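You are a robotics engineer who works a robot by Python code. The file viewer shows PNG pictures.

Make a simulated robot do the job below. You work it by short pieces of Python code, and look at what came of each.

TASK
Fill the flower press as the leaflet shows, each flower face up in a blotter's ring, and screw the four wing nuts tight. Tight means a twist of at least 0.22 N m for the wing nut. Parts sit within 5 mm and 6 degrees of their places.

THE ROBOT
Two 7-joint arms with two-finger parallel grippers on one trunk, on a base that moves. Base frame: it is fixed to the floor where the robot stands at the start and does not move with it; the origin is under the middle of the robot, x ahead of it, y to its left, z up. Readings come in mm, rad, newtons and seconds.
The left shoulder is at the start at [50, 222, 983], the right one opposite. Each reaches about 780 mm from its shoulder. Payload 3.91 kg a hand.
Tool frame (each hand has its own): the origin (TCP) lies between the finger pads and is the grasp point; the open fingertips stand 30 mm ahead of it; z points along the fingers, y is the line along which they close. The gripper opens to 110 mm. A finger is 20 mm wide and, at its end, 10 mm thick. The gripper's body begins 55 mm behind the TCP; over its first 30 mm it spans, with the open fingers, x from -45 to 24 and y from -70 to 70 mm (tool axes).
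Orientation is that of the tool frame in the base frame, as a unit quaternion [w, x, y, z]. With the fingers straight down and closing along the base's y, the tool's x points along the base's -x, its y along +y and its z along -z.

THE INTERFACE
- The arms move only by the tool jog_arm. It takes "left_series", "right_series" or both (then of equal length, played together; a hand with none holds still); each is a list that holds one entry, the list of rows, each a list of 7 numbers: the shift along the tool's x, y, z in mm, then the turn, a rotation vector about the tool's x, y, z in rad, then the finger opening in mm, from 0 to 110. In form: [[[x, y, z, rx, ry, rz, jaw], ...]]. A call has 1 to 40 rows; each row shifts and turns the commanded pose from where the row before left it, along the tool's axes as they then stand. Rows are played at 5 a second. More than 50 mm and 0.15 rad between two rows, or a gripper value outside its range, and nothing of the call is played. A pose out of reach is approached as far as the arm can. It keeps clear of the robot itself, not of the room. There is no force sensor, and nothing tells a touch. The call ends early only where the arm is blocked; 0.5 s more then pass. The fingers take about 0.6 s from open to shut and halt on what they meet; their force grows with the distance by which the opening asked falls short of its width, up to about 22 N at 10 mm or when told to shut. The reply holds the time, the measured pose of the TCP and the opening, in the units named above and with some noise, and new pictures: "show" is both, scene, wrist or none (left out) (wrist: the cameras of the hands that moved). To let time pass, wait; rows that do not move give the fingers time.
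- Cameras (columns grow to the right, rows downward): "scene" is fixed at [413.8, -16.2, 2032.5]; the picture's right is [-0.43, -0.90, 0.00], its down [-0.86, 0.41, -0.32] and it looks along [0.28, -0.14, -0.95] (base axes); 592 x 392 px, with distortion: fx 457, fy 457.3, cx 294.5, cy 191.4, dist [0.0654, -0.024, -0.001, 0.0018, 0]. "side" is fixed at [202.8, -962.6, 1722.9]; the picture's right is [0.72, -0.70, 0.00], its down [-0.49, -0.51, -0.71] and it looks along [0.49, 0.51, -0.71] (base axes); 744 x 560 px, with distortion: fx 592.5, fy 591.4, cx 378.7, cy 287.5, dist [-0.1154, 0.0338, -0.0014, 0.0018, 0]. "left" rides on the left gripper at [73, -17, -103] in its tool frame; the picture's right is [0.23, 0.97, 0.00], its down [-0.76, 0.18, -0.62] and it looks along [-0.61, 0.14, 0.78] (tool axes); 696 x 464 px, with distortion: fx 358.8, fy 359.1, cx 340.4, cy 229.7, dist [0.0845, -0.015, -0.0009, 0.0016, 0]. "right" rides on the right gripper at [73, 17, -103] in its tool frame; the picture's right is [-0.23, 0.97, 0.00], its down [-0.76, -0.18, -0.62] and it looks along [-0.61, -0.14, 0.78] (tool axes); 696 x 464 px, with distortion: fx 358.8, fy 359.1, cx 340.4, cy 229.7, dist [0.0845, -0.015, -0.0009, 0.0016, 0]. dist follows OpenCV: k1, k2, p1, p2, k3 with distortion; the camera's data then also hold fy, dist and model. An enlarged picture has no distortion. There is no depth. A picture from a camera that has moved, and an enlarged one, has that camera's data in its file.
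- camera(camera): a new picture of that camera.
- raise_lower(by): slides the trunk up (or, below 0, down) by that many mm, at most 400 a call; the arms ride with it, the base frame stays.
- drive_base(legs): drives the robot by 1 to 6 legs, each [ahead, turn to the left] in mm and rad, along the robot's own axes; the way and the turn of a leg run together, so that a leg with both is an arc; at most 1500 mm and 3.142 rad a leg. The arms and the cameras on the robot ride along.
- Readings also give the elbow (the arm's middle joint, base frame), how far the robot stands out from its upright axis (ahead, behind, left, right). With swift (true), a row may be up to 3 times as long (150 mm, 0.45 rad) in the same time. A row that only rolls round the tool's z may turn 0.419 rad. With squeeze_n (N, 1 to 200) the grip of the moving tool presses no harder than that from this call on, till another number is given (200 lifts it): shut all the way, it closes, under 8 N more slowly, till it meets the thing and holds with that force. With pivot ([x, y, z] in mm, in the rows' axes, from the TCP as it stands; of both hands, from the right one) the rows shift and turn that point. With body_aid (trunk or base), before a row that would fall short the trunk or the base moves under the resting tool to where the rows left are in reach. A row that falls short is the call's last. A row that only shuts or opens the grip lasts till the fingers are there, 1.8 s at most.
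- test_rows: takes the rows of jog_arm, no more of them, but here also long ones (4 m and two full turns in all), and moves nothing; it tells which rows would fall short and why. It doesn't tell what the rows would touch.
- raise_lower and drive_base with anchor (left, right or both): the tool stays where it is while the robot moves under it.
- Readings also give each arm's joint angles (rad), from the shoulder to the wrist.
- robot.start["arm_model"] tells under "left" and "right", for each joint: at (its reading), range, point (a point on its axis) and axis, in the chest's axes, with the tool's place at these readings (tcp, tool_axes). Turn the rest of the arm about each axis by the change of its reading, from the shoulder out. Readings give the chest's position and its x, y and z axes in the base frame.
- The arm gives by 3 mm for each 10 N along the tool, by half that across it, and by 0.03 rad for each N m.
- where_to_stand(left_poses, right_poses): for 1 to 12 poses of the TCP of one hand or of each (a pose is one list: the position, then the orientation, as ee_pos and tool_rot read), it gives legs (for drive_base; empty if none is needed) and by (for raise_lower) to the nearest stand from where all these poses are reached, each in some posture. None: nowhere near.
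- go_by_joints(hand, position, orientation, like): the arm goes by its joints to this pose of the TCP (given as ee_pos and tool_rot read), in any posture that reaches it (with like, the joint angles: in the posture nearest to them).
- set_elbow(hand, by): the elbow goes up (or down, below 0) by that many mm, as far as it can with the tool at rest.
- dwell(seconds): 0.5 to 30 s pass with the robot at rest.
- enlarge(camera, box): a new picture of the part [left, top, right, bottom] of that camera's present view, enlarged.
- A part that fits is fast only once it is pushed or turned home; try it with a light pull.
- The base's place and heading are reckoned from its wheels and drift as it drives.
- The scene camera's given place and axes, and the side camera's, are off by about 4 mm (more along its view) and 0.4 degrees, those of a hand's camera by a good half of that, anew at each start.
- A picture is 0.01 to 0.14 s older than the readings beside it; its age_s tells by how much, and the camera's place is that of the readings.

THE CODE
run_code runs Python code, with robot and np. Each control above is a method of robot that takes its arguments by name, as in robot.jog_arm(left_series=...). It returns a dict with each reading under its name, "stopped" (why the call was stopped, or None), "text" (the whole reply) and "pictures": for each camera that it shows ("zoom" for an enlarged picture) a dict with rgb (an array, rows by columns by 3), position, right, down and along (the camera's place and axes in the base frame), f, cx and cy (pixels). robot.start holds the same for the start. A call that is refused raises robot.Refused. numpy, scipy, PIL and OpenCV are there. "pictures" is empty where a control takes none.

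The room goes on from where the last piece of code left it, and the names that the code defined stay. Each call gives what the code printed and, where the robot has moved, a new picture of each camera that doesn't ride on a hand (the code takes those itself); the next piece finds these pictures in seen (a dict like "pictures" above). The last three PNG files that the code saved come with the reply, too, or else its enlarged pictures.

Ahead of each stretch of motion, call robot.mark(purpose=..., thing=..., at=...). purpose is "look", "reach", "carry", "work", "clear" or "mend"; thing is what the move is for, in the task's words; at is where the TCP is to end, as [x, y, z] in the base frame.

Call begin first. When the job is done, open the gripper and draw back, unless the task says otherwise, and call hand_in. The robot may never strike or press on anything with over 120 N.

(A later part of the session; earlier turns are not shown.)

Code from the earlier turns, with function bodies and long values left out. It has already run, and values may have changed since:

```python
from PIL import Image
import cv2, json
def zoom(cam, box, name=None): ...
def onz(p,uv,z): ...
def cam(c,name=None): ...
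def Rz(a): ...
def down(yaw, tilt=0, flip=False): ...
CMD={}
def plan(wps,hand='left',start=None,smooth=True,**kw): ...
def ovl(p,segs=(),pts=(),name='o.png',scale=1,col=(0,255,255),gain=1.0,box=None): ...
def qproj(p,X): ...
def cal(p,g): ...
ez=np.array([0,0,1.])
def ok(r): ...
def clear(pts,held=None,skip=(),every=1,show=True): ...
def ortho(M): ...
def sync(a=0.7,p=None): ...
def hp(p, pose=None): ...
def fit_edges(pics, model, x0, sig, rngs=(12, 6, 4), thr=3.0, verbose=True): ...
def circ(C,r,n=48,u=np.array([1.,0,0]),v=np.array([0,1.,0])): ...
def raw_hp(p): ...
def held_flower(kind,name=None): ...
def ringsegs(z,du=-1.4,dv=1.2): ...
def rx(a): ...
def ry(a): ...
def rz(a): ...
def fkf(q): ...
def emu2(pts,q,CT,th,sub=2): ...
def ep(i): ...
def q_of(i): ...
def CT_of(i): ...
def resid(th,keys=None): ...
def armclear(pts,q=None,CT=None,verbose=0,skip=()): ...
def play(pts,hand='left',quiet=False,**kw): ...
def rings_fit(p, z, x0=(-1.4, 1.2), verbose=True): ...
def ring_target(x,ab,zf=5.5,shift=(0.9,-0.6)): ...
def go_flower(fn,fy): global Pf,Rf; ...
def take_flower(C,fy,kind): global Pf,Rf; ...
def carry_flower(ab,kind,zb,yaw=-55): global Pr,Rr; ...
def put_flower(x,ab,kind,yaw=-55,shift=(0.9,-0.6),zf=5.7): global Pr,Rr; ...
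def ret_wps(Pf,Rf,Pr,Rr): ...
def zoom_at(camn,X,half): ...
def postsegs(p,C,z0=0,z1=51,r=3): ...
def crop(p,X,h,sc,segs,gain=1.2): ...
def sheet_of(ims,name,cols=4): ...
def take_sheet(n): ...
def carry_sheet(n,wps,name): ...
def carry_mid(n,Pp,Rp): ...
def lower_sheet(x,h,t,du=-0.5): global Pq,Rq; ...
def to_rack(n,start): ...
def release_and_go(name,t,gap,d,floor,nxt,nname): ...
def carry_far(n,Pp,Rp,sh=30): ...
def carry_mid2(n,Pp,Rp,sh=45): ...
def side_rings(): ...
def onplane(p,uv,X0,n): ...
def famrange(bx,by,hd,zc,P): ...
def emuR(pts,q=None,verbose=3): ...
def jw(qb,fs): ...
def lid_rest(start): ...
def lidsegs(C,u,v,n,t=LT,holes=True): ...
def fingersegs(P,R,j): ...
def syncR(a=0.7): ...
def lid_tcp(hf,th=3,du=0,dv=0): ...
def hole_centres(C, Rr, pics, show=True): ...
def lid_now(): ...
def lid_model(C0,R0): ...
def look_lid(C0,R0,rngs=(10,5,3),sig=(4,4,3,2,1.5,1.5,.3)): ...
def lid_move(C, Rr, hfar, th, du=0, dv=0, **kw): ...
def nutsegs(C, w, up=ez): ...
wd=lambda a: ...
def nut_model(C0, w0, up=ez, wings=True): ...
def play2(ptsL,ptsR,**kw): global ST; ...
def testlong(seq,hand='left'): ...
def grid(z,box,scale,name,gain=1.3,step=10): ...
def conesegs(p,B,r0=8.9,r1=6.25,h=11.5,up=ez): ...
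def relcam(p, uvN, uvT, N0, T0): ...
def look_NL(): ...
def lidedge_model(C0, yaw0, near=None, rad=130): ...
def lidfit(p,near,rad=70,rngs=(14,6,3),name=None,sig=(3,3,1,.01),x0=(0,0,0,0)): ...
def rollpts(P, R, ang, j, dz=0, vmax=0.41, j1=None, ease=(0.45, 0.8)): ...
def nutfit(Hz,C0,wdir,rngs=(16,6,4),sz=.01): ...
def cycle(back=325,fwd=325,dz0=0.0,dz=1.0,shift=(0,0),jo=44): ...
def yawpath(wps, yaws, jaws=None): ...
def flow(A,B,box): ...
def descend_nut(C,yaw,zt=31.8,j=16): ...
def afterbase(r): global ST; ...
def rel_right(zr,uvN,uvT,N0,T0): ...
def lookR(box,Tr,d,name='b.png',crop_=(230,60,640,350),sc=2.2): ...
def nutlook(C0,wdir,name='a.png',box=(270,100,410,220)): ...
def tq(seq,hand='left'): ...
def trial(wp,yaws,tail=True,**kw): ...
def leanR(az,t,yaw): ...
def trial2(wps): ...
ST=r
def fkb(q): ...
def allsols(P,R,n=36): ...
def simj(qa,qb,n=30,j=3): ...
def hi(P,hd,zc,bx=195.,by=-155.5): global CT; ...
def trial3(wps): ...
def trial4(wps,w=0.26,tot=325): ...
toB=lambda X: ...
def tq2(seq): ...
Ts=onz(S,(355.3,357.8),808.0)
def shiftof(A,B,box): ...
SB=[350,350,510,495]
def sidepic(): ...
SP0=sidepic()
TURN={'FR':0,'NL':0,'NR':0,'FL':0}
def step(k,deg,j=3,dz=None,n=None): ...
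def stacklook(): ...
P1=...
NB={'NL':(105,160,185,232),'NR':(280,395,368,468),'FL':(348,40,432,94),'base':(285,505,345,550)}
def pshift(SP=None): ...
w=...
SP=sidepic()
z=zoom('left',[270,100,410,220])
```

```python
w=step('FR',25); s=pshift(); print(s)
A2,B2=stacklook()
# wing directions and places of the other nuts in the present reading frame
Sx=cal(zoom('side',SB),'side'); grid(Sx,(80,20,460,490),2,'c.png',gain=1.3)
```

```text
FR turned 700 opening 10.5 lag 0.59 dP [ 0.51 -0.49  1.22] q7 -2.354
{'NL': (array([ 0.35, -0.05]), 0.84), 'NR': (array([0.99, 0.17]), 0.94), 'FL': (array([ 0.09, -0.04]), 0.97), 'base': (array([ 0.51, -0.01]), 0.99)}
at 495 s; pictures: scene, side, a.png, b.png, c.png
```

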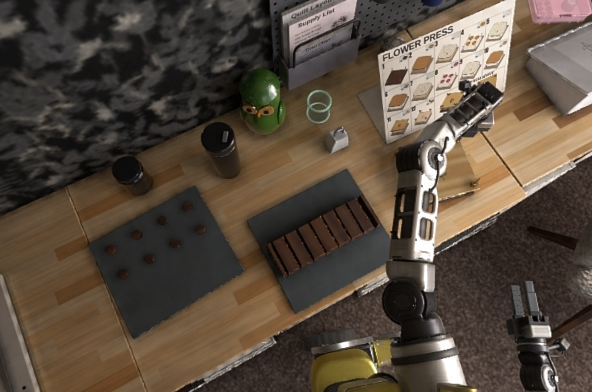

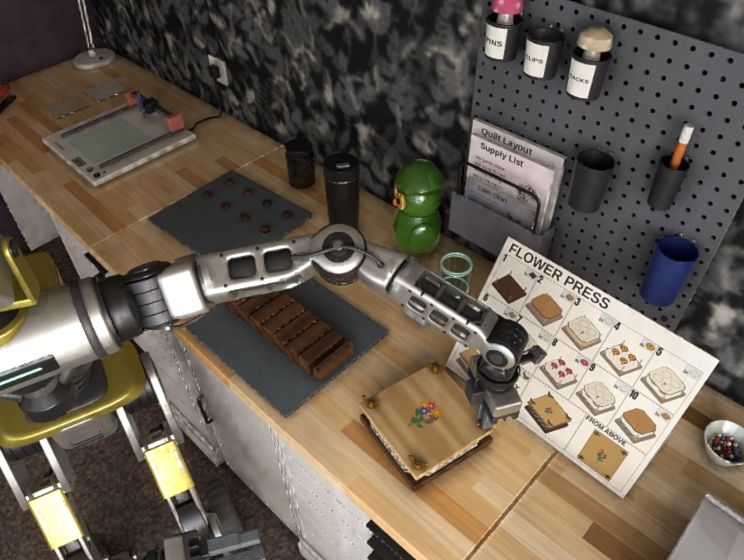

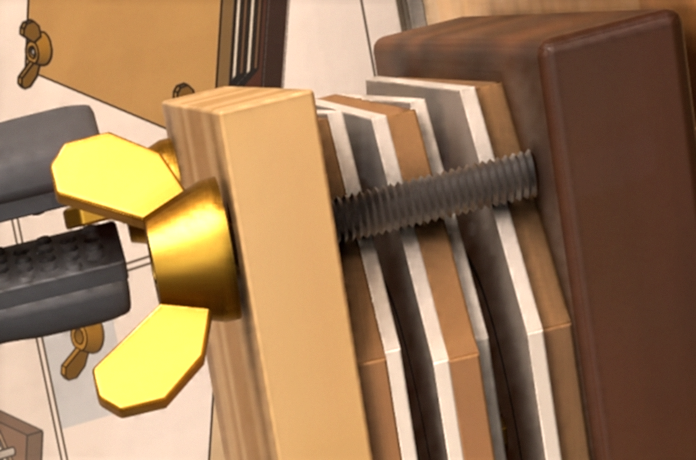

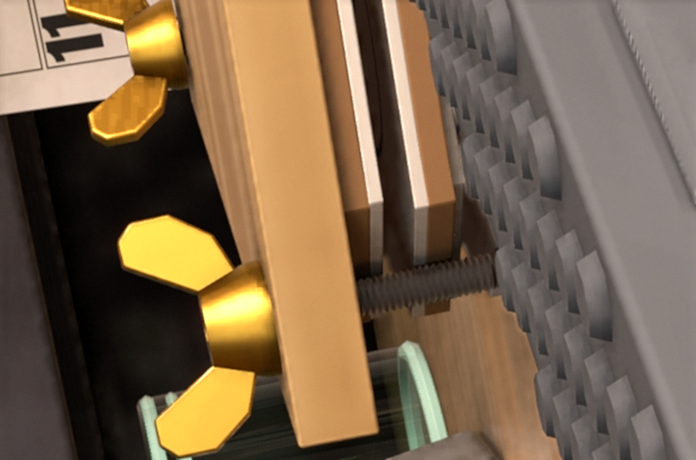

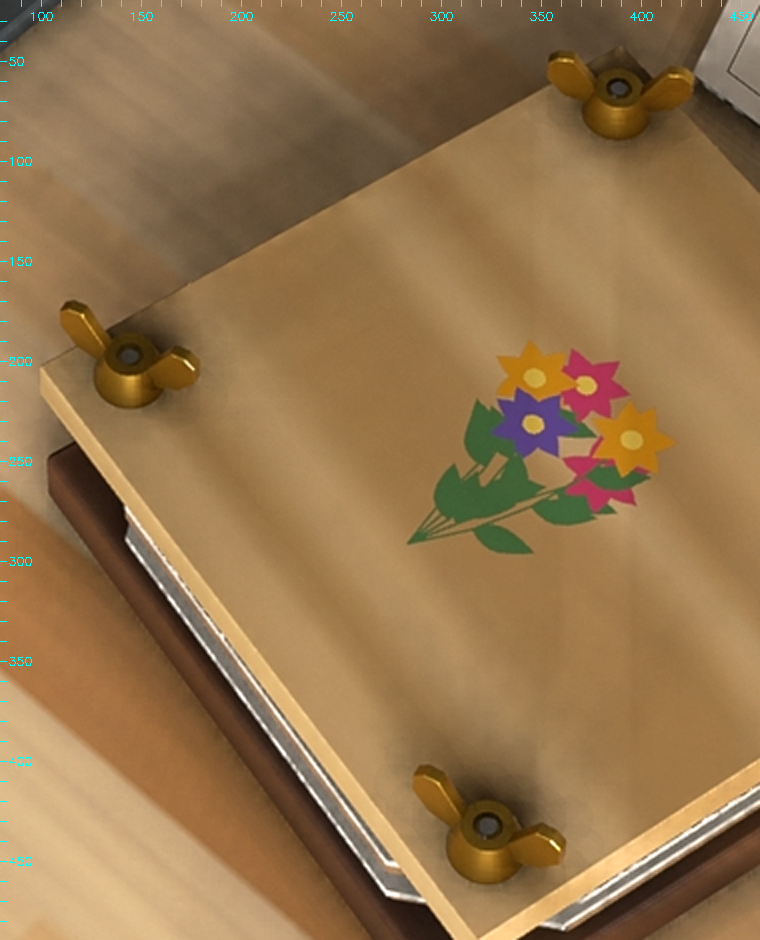

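```python
hub={'NL':(144.8,197.3),'FL':(389.3,63.8),'NR':(323.8,432.3)}
wing={'NL':((80+72/2,20+305/2),(80+188/2,20+352/2)),'FL':((80+560/2,20+55/2),(80+682/2,20+70/2)),'NR':((80+427/2,20+769/2),(80+553/2,20+830/2))}
Ws={k:onz(Sx,v,809.0) for k,v in hub.items()}
FRs=Ws['FL']+Ws['NR']-Ws['NL']; print(Ws,FRs,Ts)
FRr=np.array([748.3,-675.7,0]); NP={}; WD={}
for k in Ws:
    NP[k]=FRr+Rz(0.4)@((Ws[k]-FRs)*[1,1,0]); a,b=[onz(Sx,u,819) for u in wing[k]]; WD[k]=(np.degrees(np.arctan2(*(a-b)[[1,0]]))+0.4)%180
    print(k,NP[k],WD[k],np.linalg.norm(NP[k]-FRr))
NP['FR']=FRr
P,R=CMD['left']; y0=np.degrees(np.arctan2(R[1,0],R[0,0])); print(y0,P)
CT=CT0=(np.array(ST['chest position']),ortho(np.array(ST['chest axes']).T))
for k in('NL','NR','FL'):
    print(k)
    for o in allsols([*NP[k][:2],840],down(250,0,True),24):
        if 0<=o[0]<=105 and o[1][5]<0 and o[1][1]>1.57: print(' ',o[0],o[1],o[2].round())
```

```text
{'NL': array([ 625.75, -509.  ,  809.  ]), 'FL': array([ 771.18, -537.15,  809.  ]), 'NR': array([ 597.44, -654.55,  809.  ])} [ 742.88 -682.7   809.  ] [ 743.3  -681.25  808.  ]
NL [ 629.96 -502.82    0.  ] 110.63970142079222 209.50384967630634
FL [ 775.59 -529.95    0.  ] 127.46868874432373 148.27850172852754
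NR [ 602.67 -648.57    0.  ] 107.78424480149636 148.13752075530596
-27.999999999999925 [ 747.99 -675.31  838.78]
NL
  15.0 [-0.21  2.43 -0.86  2.04  2.54 -0.47  2.55] [ 584. -364. 1279.]
  30.0 [ 0.03  2.29 -0.89  2.04  2.15 -0.64  2.85] [ 624. -322. 1255.]
  45.0 [ 0.32  2.16 -0.98  2.04  1.91 -0.84  3.  ] [ 656. -285. 1218.]
NR
  15.0 [-0.65  2.43 -0.38  1.57  2.74 -0.71  2.6 ] [ 555. -451. 1235.]
  30.0 [-0.57  2.26 -0.25  1.57  2.39 -0.82  2.82] [ 596. -428. 1216.]
  45.0 [-0.52  2.08 -0.11  1.57  2.11 -0.96  2.97] [ 630. -407. 1186.]
FL
  15.0 [-0.25  2.18 -0.95  1.44  2.77 -0.78  2.09] [ 631. -369. 1221.]
  30.0 [ 0.01  2.08 -0.97  1.44  2.43 -0.87  2.3 ] [ 654. -334. 1203.]
  45.0 [ 0.32  1.99 -1.05  1.44  2.15 -1.    2.44] [ 674. -302. 1175.]
  60.0 [ 0.74  1.92 -1.24  1.44  1.92 -1.16  2.53] [ 688. -277. 1139.]
  75.0 [ 1.25  1.89 -1.52  1.44  1.71 -1.33  2.57] [ 695. -261. 1096.]
  90.0 [ 1.78  1.91 -1.82  1.44  1.51 -1.5   2.58] [ 695. -253. 1050.]
  105.0 [ 2.22  1.97 -2.04  1.44  1.32 -1.68  2.55] [ 688. -256. 1004.]
at 495 s; pictures: none, as the robot has not moved
```

```python
def hop(k,yaw,zt=857.,jo=30,go=True,w=0.145,**kw):
    P,R=CMD['left']; y0=YAW[0]; Ph=np.array([*NP[k][:2],zt]); M=(P+Ph)/2; M[2]=zt+10
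    wps=yawpath([np.array([P[0],P[1],P[2]+15]),M,Ph],[y0+(yaw-y0)*.03,(y0+yaw)/2,yaw],[jo]*3)
    pts=[(P,R,jo)]+plan(wps,start=(P,R,jo),v=40,w=w,acc=14)
    s=tq2(pts),tq2(pts+[(Ph-[0,0,20],pts[-1][1],jo)]); print(len(pts),s); clear(pts)
    if go and all('every' in a for a in s):
        robot.mark(purpose='reach',thing='wing nut',at=[float(Ph[0]),float(Ph[1]),840.0])
        r=play(pts,**kw); YAW[0]=yaw; p=cam('left'); sync(0.7,p); return True
    return False
YAW=[y0]
if hop('NL',98):
    P,R=CMD['left']; Hz=hp(zoom('left',[270,80,410,200])); ovl(Hz,nutsegs(NP['NL']+ez*808.5,wd(110.6)),name='a.png',gain=1.3)
    SP=sidepic(); Image.fromarray(SP).save('b.png')
```

```text
19 ('every row is in reach', 'every row is in reach')
{}
t=501.7 P [ 629.9 -503.6  859.6] dP [-0.06 -0.78  2.6 ] dR [-0.1   0.24 -0.13] jaw 30.0 q [-0.78  1.02  1.04  2.05  1.3  -1.9   0.37] elb [ 673. -231.  962.] chest z 1069.4
sync [ 0.29 -1.09  2.39] [-0.07  0.22 -0.14]
at 502 s; pictures: scene, side, a.png, b.png
```

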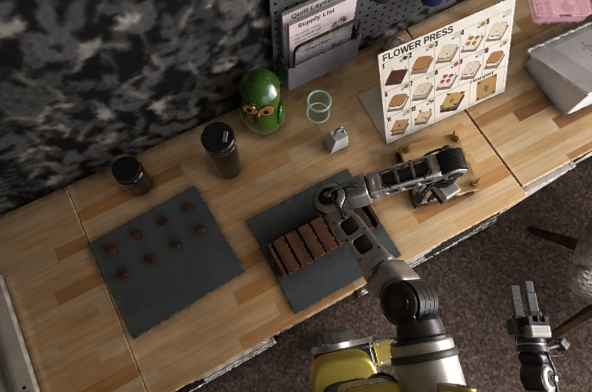

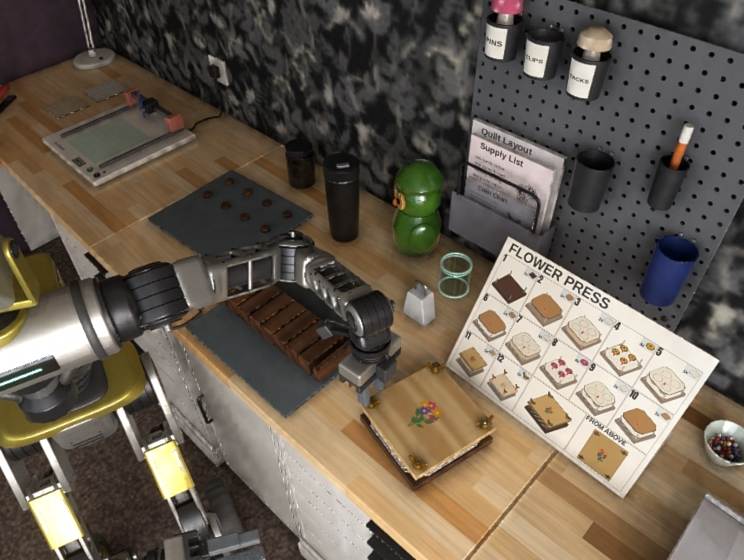

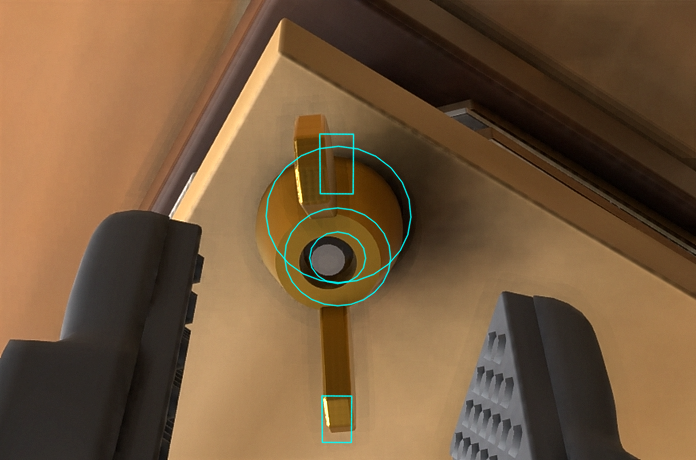

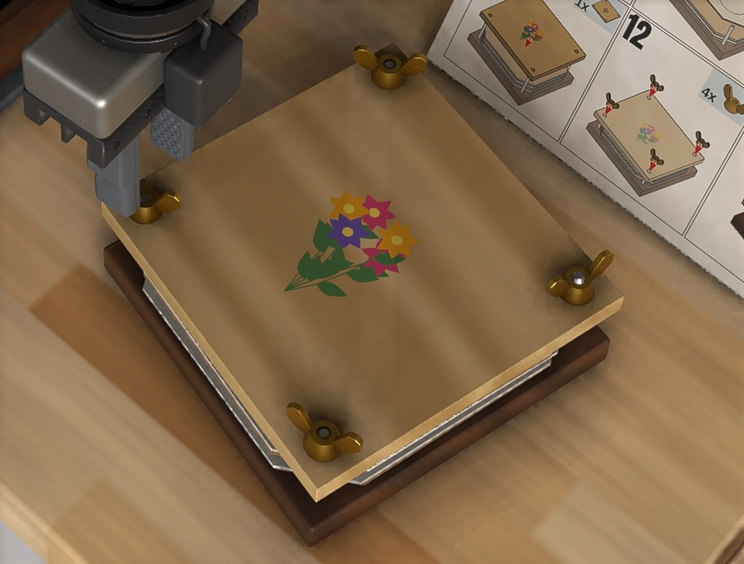

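```python
WP={'NL':np.array([625.75,-509,809.]),'FL':np.array([771.18,-537.15,809.]),'NR':np.array([597.44,-654.55,809.]),'FR':np.array([742.9,-682.3,808.])}
WPOLY=np.array([(6.2,0),(12.3,10.3),(16.3,10.0),(19.2,5.5),(16.5,-1.5),(8.0,-5.5)])
def nutmask(p,C,a,ss=2):
    w=wd(a); n=np.cross(ez,w); m=np.zeros((p['rgb'].shape[0]*ss,p['rgb'].shape[1]*ss),np.uint8)
    def fill(X): cv2.fillConvexPoly(m,cv2.convexHull((((qproj(p,X)+.5)*ss-.5)*16).astype(np.int32)),255,cv2.LINE_AA,4)
    fill(np.vstack([circ(C,6.25,24),circ(C-ez*11,8.9,24)]))
    for g in(-1,1): fill(np.array([C+w*g*r+ez*z+n*b for r,z in WPOLY for b in(-1.75,1.75)]))
    return cv2.resize(m,p['rgb'].shape[1::-1],interpolation=cv2.INTER_AREA)/255.
from scipy.optimize import minimize
def nutangle(k,a0=None,name=None):
    S=zoom_at('side',WP[k]+ez*2,16); im=S['rgb'].astype(float); f=np.clip((0.36-im[...,2]/(im[...,0]+1))/0.14+.5,0,1)
    def cost(x): 
        m=nutmask(S,WP[k]+[x[0],x[1],0],x[2],1); return ((m-f)**2).sum()
    if a0 is None: a0=min(range(0,180,10),key=lambda a:cost([0,0,a]))
    s=minimize(cost,[0,0,a0],method='Nelder-Mead',options=dict(initial_simplex=np.array([[0,0,a0],[1,0,a0],[0,1,a0],[0,0,a0+6]]),xatol=.03,fatol=1))
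    if name:
        m=nutmask(S,WP[k]+[s.x[0],s.x[1],0],s.x[2]); o=S['rgb'].copy(); cs,_=cv2.findContours((m>.5).astype(np.uint8),cv2.RETR_EXTERNAL,cv2.CHAIN_APPROX_NONE); cv2.drawContours(o,cs,-1,(0,255,255),1); Image.fromarray(o).save(name)
    return s.x
ANG=[]
def angles(ks=('FR','NL','NR','FL'),save=False):
    o={k:nutangle(k,name=(f'{"abcd"[i]}.png' if save else None)).round(2) for i,k in enumerate(ks)}; ANG.append((ST['time_s'],o)); print(ST['time_s'],o)
angles(('FR','NR','FL'),True)
C0_=onz(Hz,(328,262),808.8); x=fit_edges([Hz],nut_model(C0_,wd(116)),[0,0,0,0],(5,5,3,1),rngs=(5,4,3)); C=C0_+x[:3]; print(C,R.T@(C-P))
```

```text
501.7 {'FR': array([ -0.79,  -0.91, 166.28]), 'NR': array([ -0.2 ,  -0.02, 105.59]), 'FL': array([  0.1 ,   0.  , 125.85])}
fit [-0.03 -0.06  0.07 -0.  ] n [54] med 0.51
[ 629.07 -503.66  808.87] [ 0.1  -0.96 49.81]
at 503 s; pictures: a.png, b.png, c.png
```

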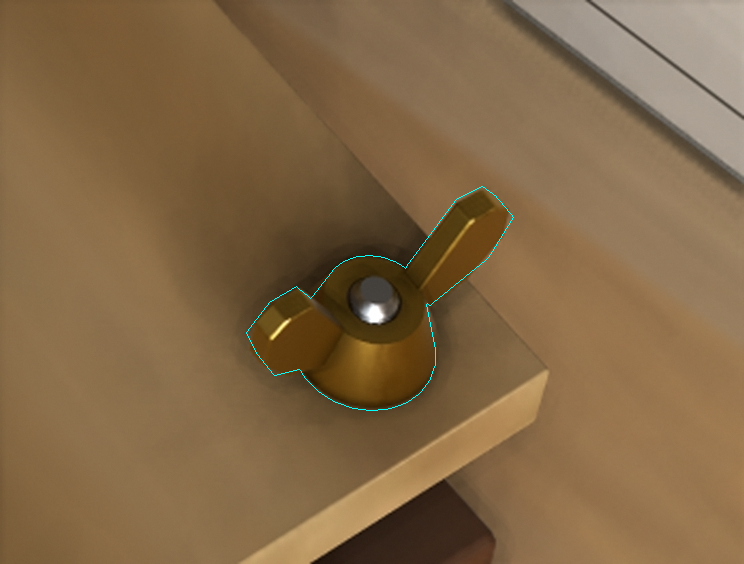

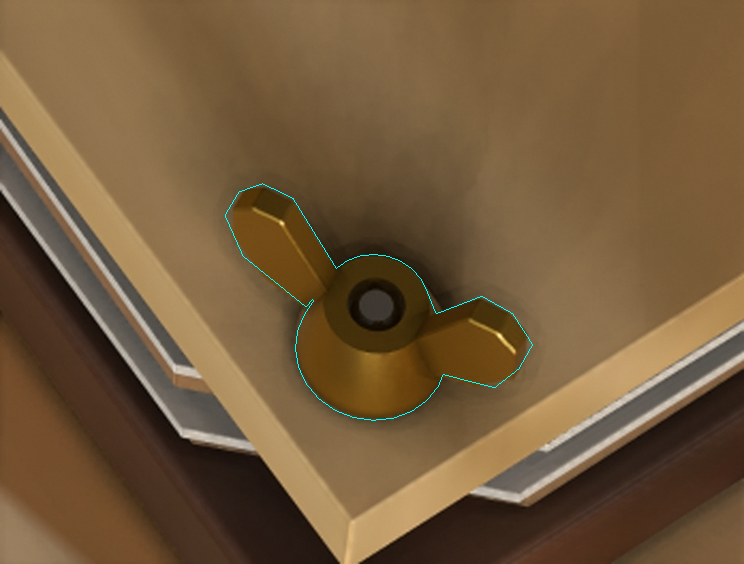

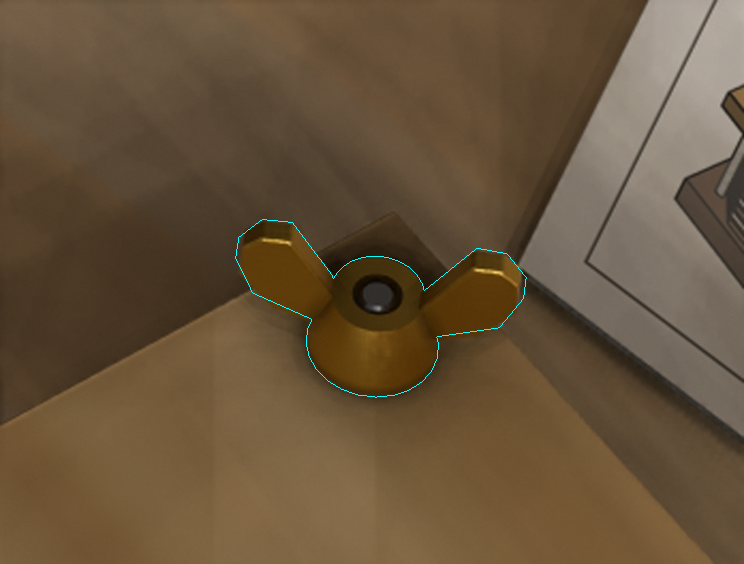

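```python
def seat(k,C,wdir,zt=32.2):
    Rn=down(YAW[0],0,True); Pg=C-Rn@[0,-0.1,zt]
    r=play(plan([(Pg,Rn,26)],v=12,acc=6),quiet=True); P,R=CMD['left']
    C2,Ct,Hz=nutlook(C,wdir,box=(270,100,410,220)); NP[k]=C2*[1,1,0]; return Ct
def tighten(k,target=10.2,first=45,qmin=-2.9):
    w=ST['left_opening']; n=0
    while w<target:
        room=np.degrees(ST['left_joint angles'][6]-qmin)
        if room<12: print('out of roll'); return False
        d=first if (w<4.2) else float(np.clip((target+.3-w)*22,15,45))
        w=step(k,min(d,room)); YAW[0]-=min(d,room); s=pshift(); print('    base',s['base'])
        if s['base'][1]>.8 and np.linalg.norm(s['base'][0]-BS0)>7: print('press moves'); return False
    return True
BS0=pshift()['base'][0]
Ct=seat('NL',C,116)
assert 31.2<Ct[2]<33.6 and np.linalg.norm(Ct[:2])<2.5
P,R=CMD['left']; P1=P+R@[(Ct[0]+0.1)*.8,(Ct[1]+0.1)*.8,0]
robot.mark(purpose='work',thing='wing nut',at=[float(v) for v in P1])
r=play([(P1,R,3),(P1,R,3)])
done=tighten('NL')
SP=sidepic(); Image.fromarray(SP).save('c.png'); angles(('FR','NR','FL'))
```

```text
fit [-0.88  0.23  1.33 -0.  ] n [53] med 0.52
nut [ 628.19 -503.43  810.2 ] in tool [ 0.35 -0.94 30.87]
Traceback (most recent call last):
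  File "code193", line 16, in <module>
    assert 31.2<Ct[2]<33.6 and np.linalg.norm(Ct[:2])<2.5
           ^^^^^^^^^^^^^^^^^^^^^^^^^^^^^^^^^^^^^^^^^^^^^^
AssertionError
at 504 s; pictures: scene, side, a.png
```

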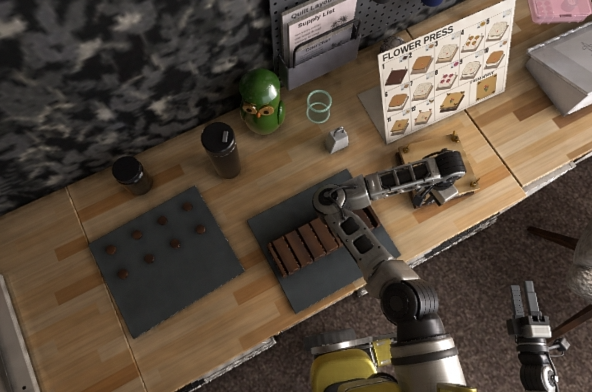

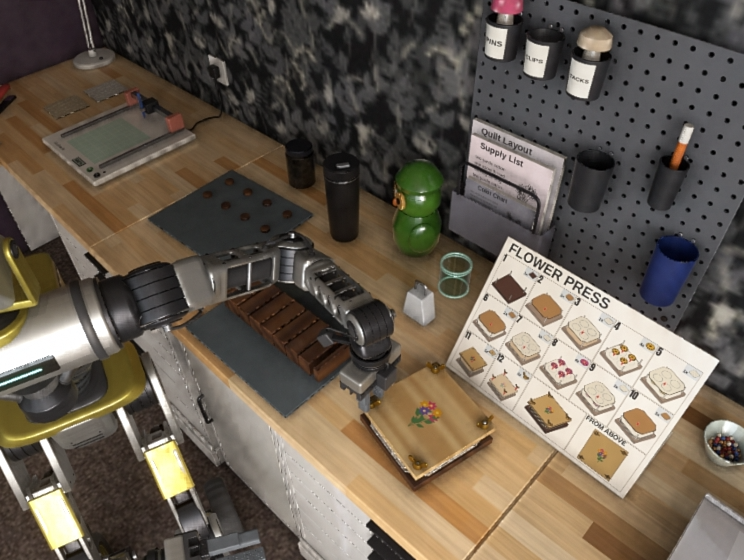

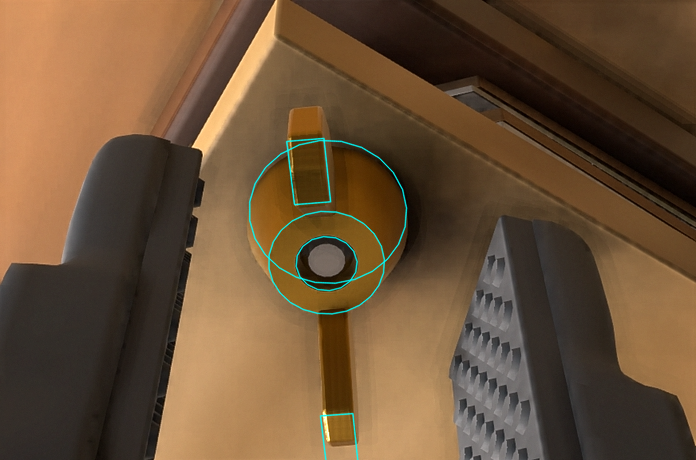

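```python
P,R=CMD['left']; P1=P+R@[0.3,-0.7,-1.5]
robot.mark(purpose='work',thing='wing nut',at=[float(v) for v in P1])
r=play([(P1,R,22),(P1,R,3),(P1,R,3)])
done=tighten('NL')
SP=sidepic(); Image.fromarray(SP).save('c.png'); angles(('FR','NR','FL'))
z=zoom('left',[270,100,410,220]); Image.fromarray(np.clip(z['rgb']*1.4,0,255).astype(np.uint8)).save('a.png')
```

```text
t=504.8 P [ 628.9 -504.3  840.6] dP [ 0.47 -0.85 -1.97] dR [0.16 0.01 0.28] jaw 3.4 q [-0.79  1.01  0.99  2.05  1.27 -1.85  0.38] elb [ 676. -230.  959.] chest z 1069.4
NL turned 45 opening 5.6 lag -0.02 dP [ 0.47 -0.95 -1.65] q7 -0.398
    base (array([0.4 , 0.12]), 0.99)
NL turned 90.0 opening 6.3 lag 0.49 dP [ 0.47 -1.05 -1.62] q7 -1.168
    base (array([ 0.2 , -0.01]), 0.99)
NL turned 135.0 opening 5.8 lag 0.17 dP [ 0.27 -0.45 -1.4 ] q7 -1.96
    base (array([-0.75, -0.35]), 0.99)
NL turned 180.0 opening 5.5 lag 0.28 dP [1.47 0.45 0.93] q7 -2.745
    base (array([-0.92, -0.36]), 0.99)
out of roll
511.1 {'FR': array([-1.01, -0.6 , -0.72]), 'NR': array([ -0.53,   0.42, 105.28]), 'FL': array([ -0.06,   0.23, 125.31])}
at 514 s; pictures: scene, side, c.png, a.png
```

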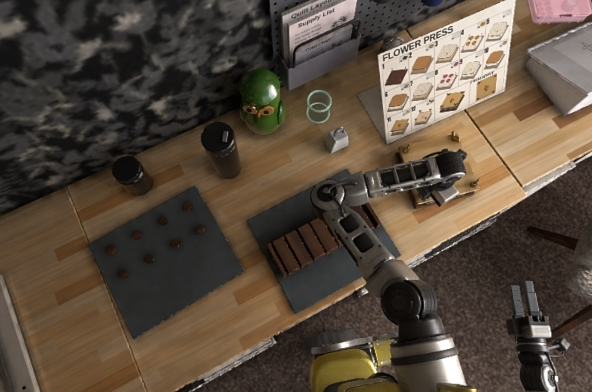

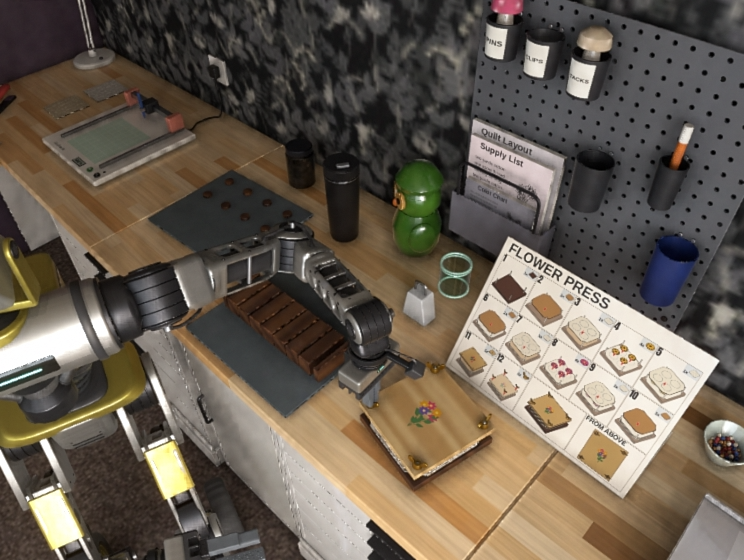

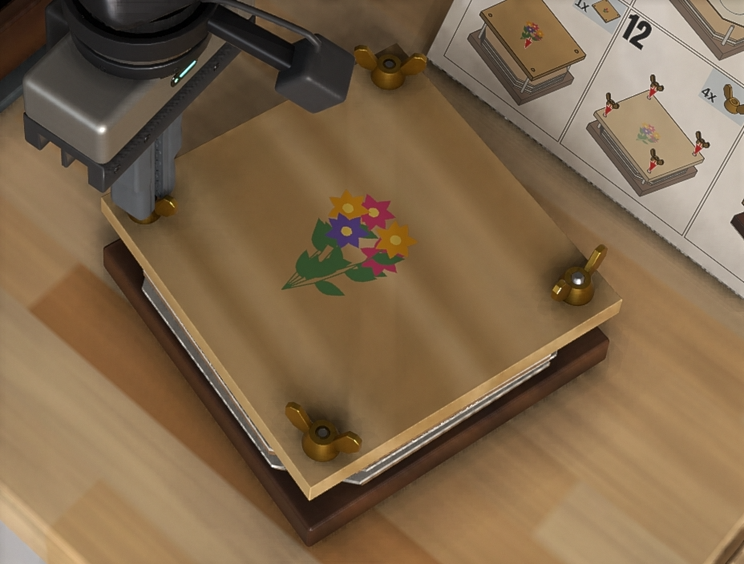

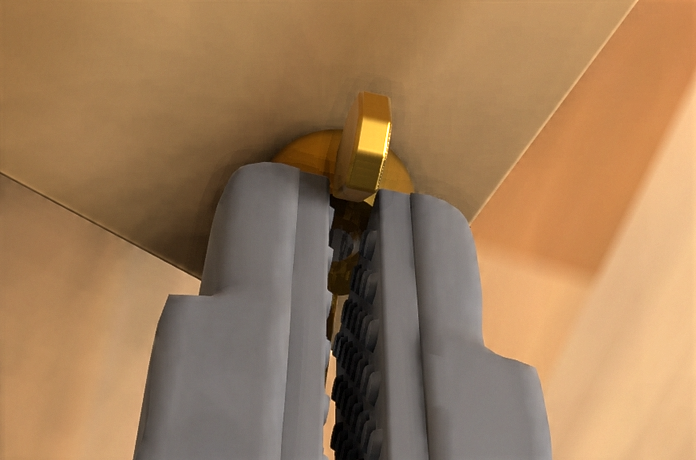

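```python
A3,B3=stacklook(); print(nutangle('FR',0))
r=robot.camera(camera='side'); print(r['time_s'])
```

```text
[-1.15 -0.36  4.32]
Traceback (most recent call last):
  File "code195", line 2, in <module>
    r=robot.camera(camera='side'); print(r['time_s'])
                                         ~^^^^^^^^^^
KeyError: 'time_s'
at 518 s; pictures: a.png, b.png
```

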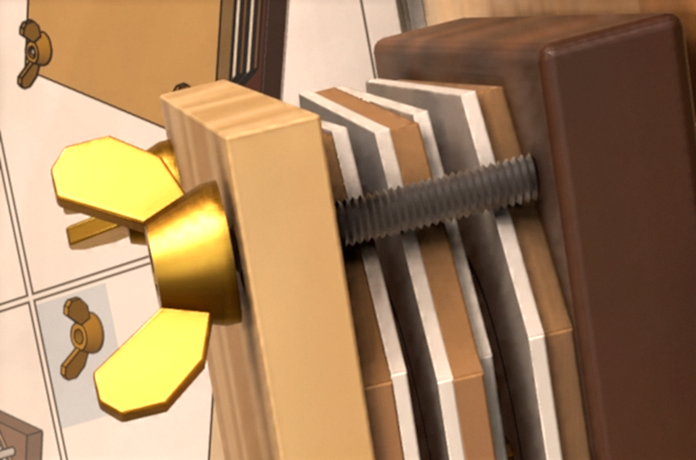

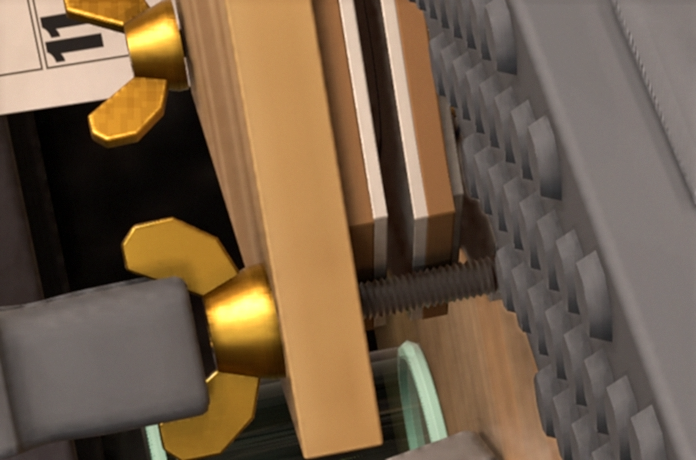

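```python
def regrip(k,back=325,dz0=0.0,wlag=0):
    pts=cycle(back=back,fwd=0,dz0=dz0)[:-1]; s=tq2(pts); assert 'every' in s,s
    wdir=YAW[0]+wlag; r=play(pts,quiet=True); YAW[0]+=back; P,R=CMD['left']
    C,Ct,Hz=nutlook(P+R@[0,0,32.4],wdir); NP[k]=C*[1,1,0]
    assert 30<Ct[2]<35 and np.linalg.norm(Ct[:2])<3
    dz=Ct[2]-32.3 if abs(Ct[2]-32.3)>0.6 else 0
    P1=P+R@[(Ct[0]+0.1)*.8,(Ct[1]+0.1)*.8,dz]
    r=play(([(P1,R,38)] if dz else [])+[(P1,R,3)]); TURN[k]+=(-back)%180
def tighten(k,target=11.0,first=105,qmin=-2.9):
    w=ST['left_opening']
    while w<target:
        room=np.degrees(ST['left_joint angles'][6]-qmin)
        if room<12: print('out of roll'); return False
        d=float(np.clip((target+.4-w)*26,18,first))
        if room-d<15: d=room
        d=min(d,room); w=step(k,d); YAW[0]-=d; s=shiftof(SP0,sidepic(),NB['base']); print('    base',s)
        if s[1]>.8 and np.linalg.norm(s[0]-BS0)>8: print('press moves'); return False
    return True
P,R=CMD['left']; print(YAW,np.degrees(np.arctan2(R[1,0],R[0,0])))
regrip('NL',back=320)
done=tighten('NL'); print(done,ST['time_s'])
z=zoom('left',[270,100,410,220]); Image.fromarray(np.clip(z['rgb']*1.4,0,255).astype(np.uint8)).save('c.png')
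A4,B4=stacklook()
```

```text
[-82.0] -82.00000000000001
fit [ 0.35  0.27 -1.12 -0.  ] n [51] med 0.55
nut [ 628.78 -503.18  808.55] in tool [-0.42 -0.15 33.52]
t=526.9 P [ 628.2 -502.1  840.2] dP [-0.4   1.16 -0.65] dR [ 0.29  0.42 -0.1 ] jaw 5.2 q [-0.79  1.    1.    2.04  1.28 -1.85  2.81] elb [ 673. -230.  960.] chest z 1068.3
NL turned 325.0 opening 8.5 lag 0.48 dP [1.2  1.16 0.04] q7 1.012
    base (array([-8.56, -1.99]), 0.97)
press moves
False 528.7
at 529 s; pictures: scene, side, c.png, a.png, b.png
```

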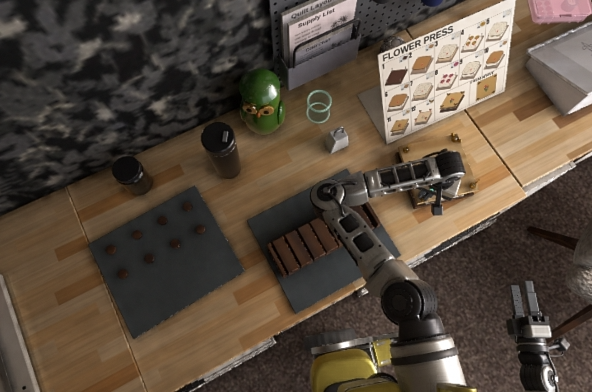

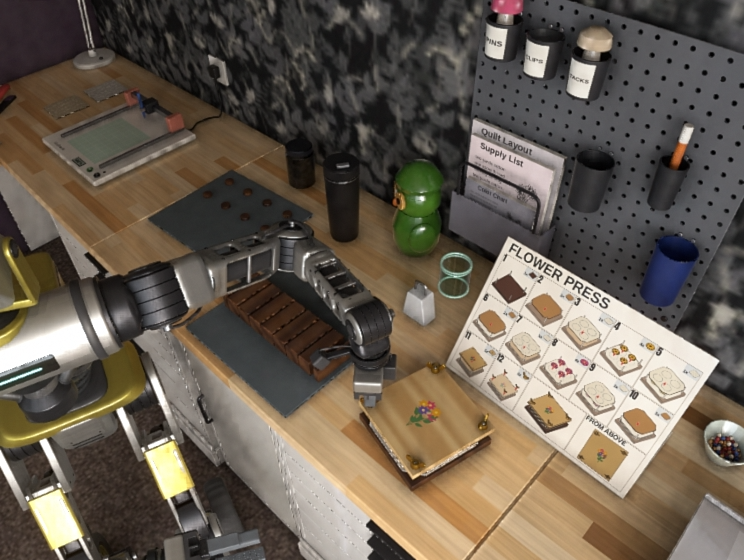

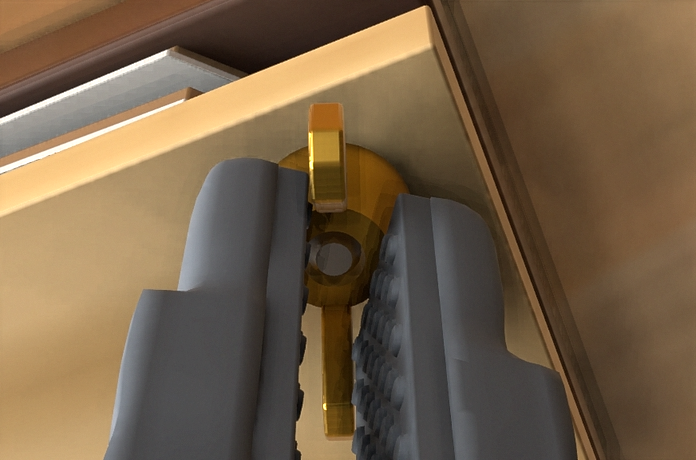

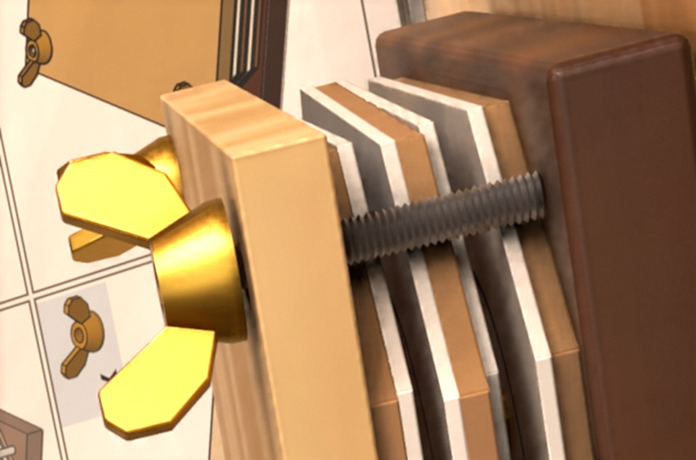

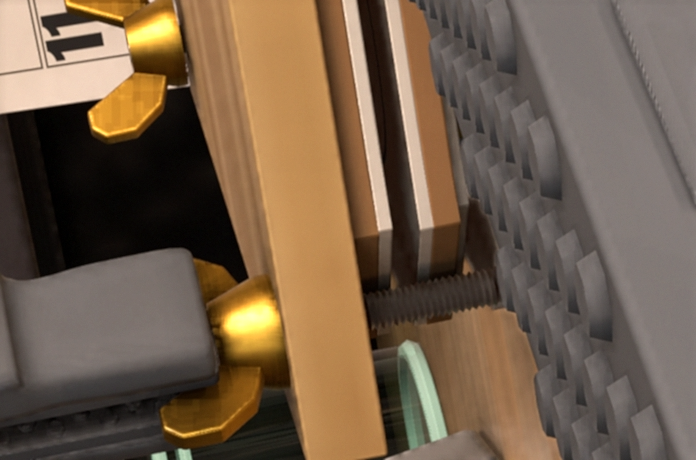

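```python
def padgap():
    # opening and wing lag from the hand picture
    z=zoom('left',[270,100,410,220]); return z
BS0=shiftof(SP0,sidepic(),NB['base'])[0]
P,R=CMD['left']; play([(P-[0,0,2.6],R,3)],quiet=True)
for i in range(2):
    w=step('NL',32); YAW[0]-=32; s=shiftof(SP0,sidepic(),NB['base']); print('    base',s[0]-BS0)
    if np.linalg.norm(s[0]-BS0)>8 or w>10.6: break
z=padgap(); Image.fromarray(np.clip(z['rgb']*1.4,0,255).astype(np.uint8)).save('c.png')
A5,B5=stacklook(); print(ST['time_s'])
```

```text
NL turned 357.0 opening 7.2 lag 0.45 dP [ 0.8  -2.04  3.63] q7 0.445
    base [0.26 0.01]
NL turned 389.0 opening 13.0 lag 1.21 dP [ 1.   -1.64  3.52] q7 -0.094
    base [-1.02  0.24]
535.9
at 537 s; pictures: scene, side, c.png, a.png, b.png
```

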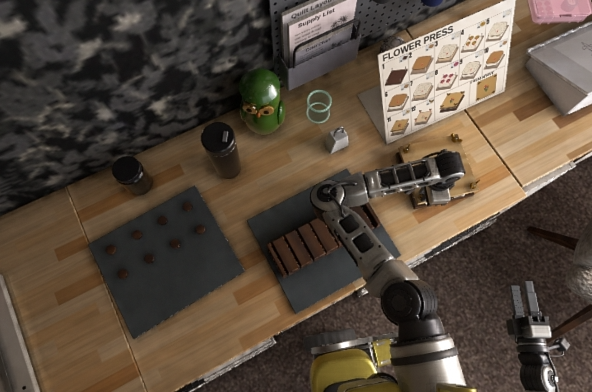

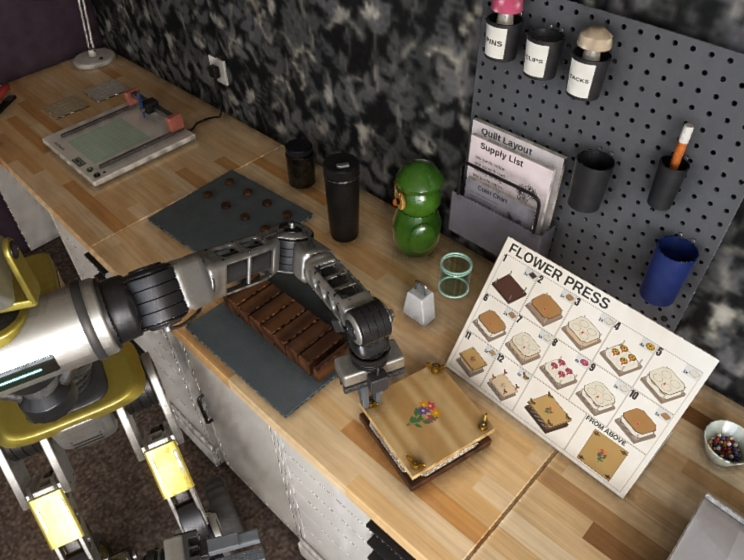

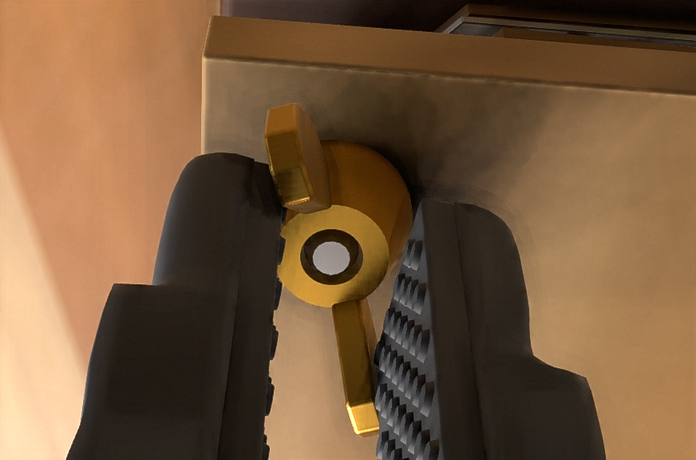

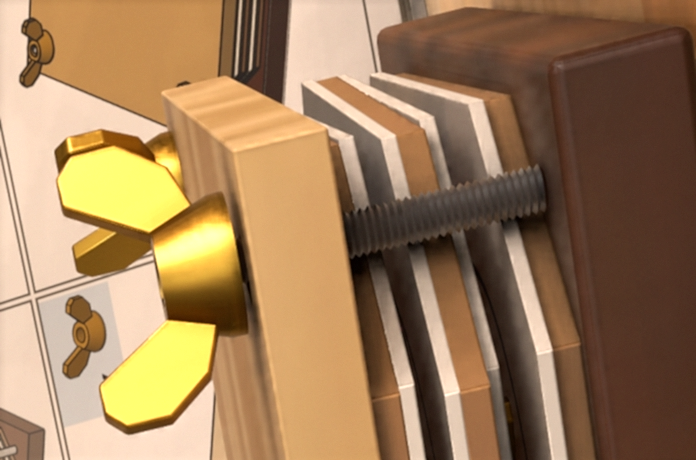

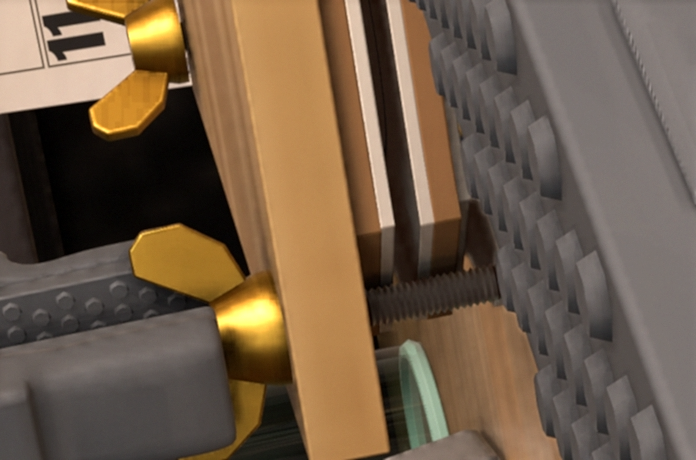

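```python
xs={k:nutangle(k,a) for k,a in(('NR',105),('FL',125),('FR',30))}; print(xs)
for k in xs: NP[k]=FRr+Rz(0.4)@((WP[k]+[*xs[k][:2],0]-FRs)*[1,1,0])+[-0.6,-0.5,0]
print(NP,YAW)
P,R=CMD['left']
for yw in(250,244,238):
    Pn=np.array([*NP['NR'][:2],858.]); M=(P+Pn)/2; M[2]=868
    seq=[(P+[0,0,15],R,30),(M,down((YAW[0]+yw)/2,0,True),30),(Pn,down(yw,0,True),30),(Pn-[0,0,18],down(yw,0,True),30)]+[(Pn-[0,0,18],down(yw-a,0,True),30) for a in(80,160,240,315)]
    s=tq2(seq); print(yw,s)
    if 'every' in s: break
ok_=hop('NR',yw,zt=859,jo=40,w=0.27,swift=True)
if ok_:
    P,R=CMD['left']; Hz=hp(zoom('left',[270,80,410,200])); ovl(Hz,nutsegs(NP['NR']+ez*809.5,wd(105)),name='a.png',gain=1.3)
    print(ST['time_s'],nutangle('NL',name='b.png'))
```

```text
{'NR': array([ -5.89,   3.71, 102.86]), 'FL': array([ -0.7 ,  -4.1 , 122.77]), 'FR': array([-8.23, -3.62, 32.37])}
{'NL': array([ 628.78, -503.18,    0.  ]), 'FL': array([ 774.31, -534.56,    0.  ]), 'NR': array([ 596.16, -645.4 ,    0.  ]), 'FR': array([ 739.51, -679.47,    0.  ])} [69.0]
250 every row is in reach
15 ('every row is in reach', 'every row is in reach')
{}
t=546.5 P [ 596.9 -646.2  860.6] dP [ 0.74 -0.8   1.6 ] dR [0.25 0.04 0.05] jaw 40.0 q [-0.44  2.07 -0.09  1.59  2.09 -1.04  3.  ] elb [ 636. -396. 1187.] chest z 1068.8
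sync [ 1.35 -0.98  0.52] [ 0.3  0.1 -0. ]
546.5 [  0.46   2.23 111.61]
at 547 s; pictures: scene, side, a.png, b.png
```

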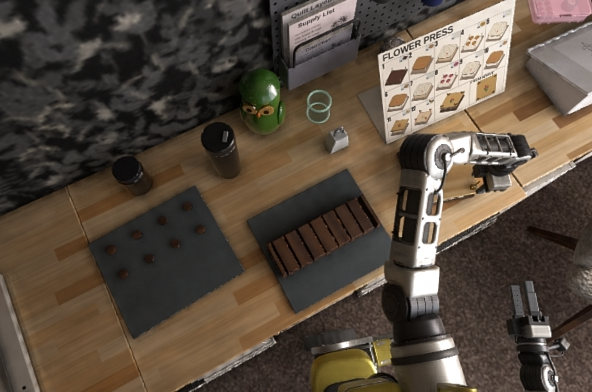

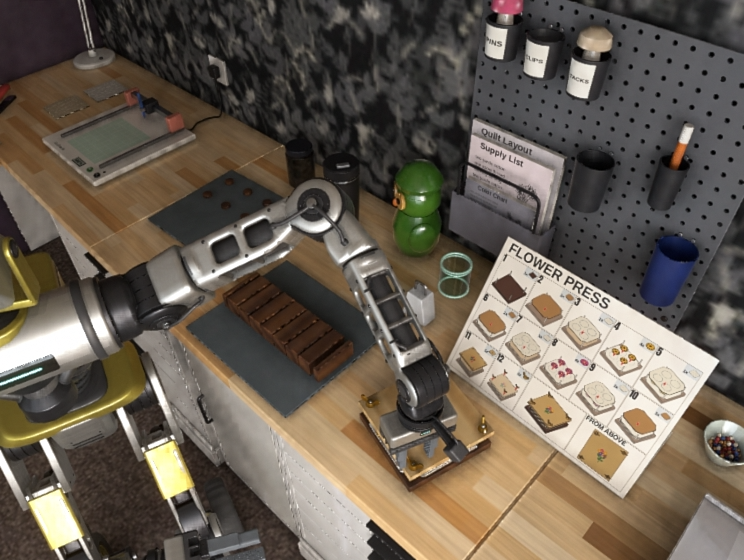

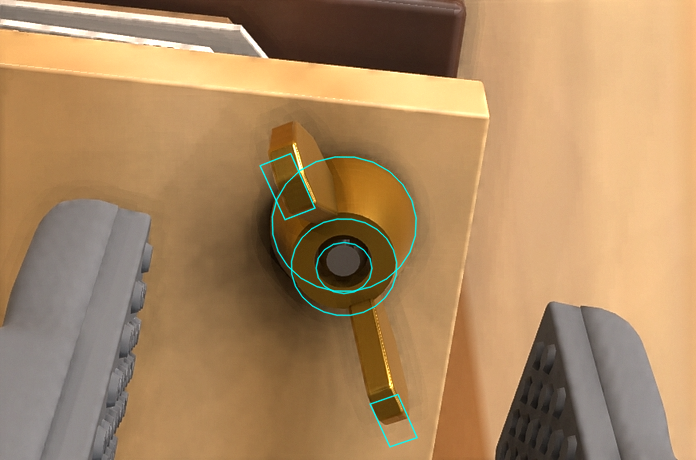

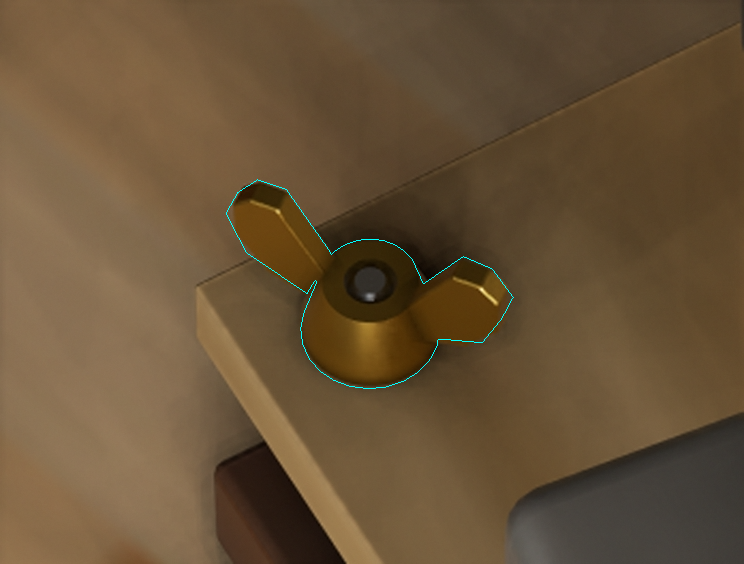

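```python
import time
def nutpic(k): 
    S=zoom_at('side',WP[k]+ez*2,16); return S
def fitang(S,k,x0):
    im=S['rgb'].astype(float)[::2,::2]; S2=dict(S); S2['rgb']=im; S2['f']=S['f']/2; S2['cx']=S['cx']/2; S2['cy']=S['cy']/2
    f=np.clip((0.36-im[...,2]/(im[...,0]+1))/0.14+.5,0,1)
    cost=lambda x:((nutmask(S2,WP[k]+[x[0],x[1],0],x[2],1)-f)**2).sum()
    x0=np.array(x0,float); s=minimize(cost,x0,method='Nelder-Mead',options=dict(initial_simplex=x0+np.array([[0,0,0],[1,0,0],[0,1,0],[0,0,6]]),xatol=.03,fatol=1)); return s.x
t0_=time.time(); seq=[]
for i in range(4):
    a=nutpic('NL'); ta=time.time()-t0_; b=nutpic('FR'); seq.append((ta,a,b)); time.sleep(0.6)
for ta,a,b in seq: print(round(ta,2),fitang(a,'NL',[.4,2.2,112]),fitang(b,'FR',[-8,-3.6,40]))
Image.fromarray(seq[-1][2]['rgb']).save('a.png')
print(robot.camera(camera='side')['text'])
```

```text
22.04 [  0.46   2.25 120.51] [-8.52 -3.73 50.77]
31.11 [  0.51   2.17 123.39] [-8.55 -3.72 51.83]
39.67 [  0.56   2.13 128.98] [-8.54 -3.72 54.38]
50.05 [  0.53   2.16 130.46] [-8.59 -3.64 56.41]
taken
at 555 s; pictures: a.png
```

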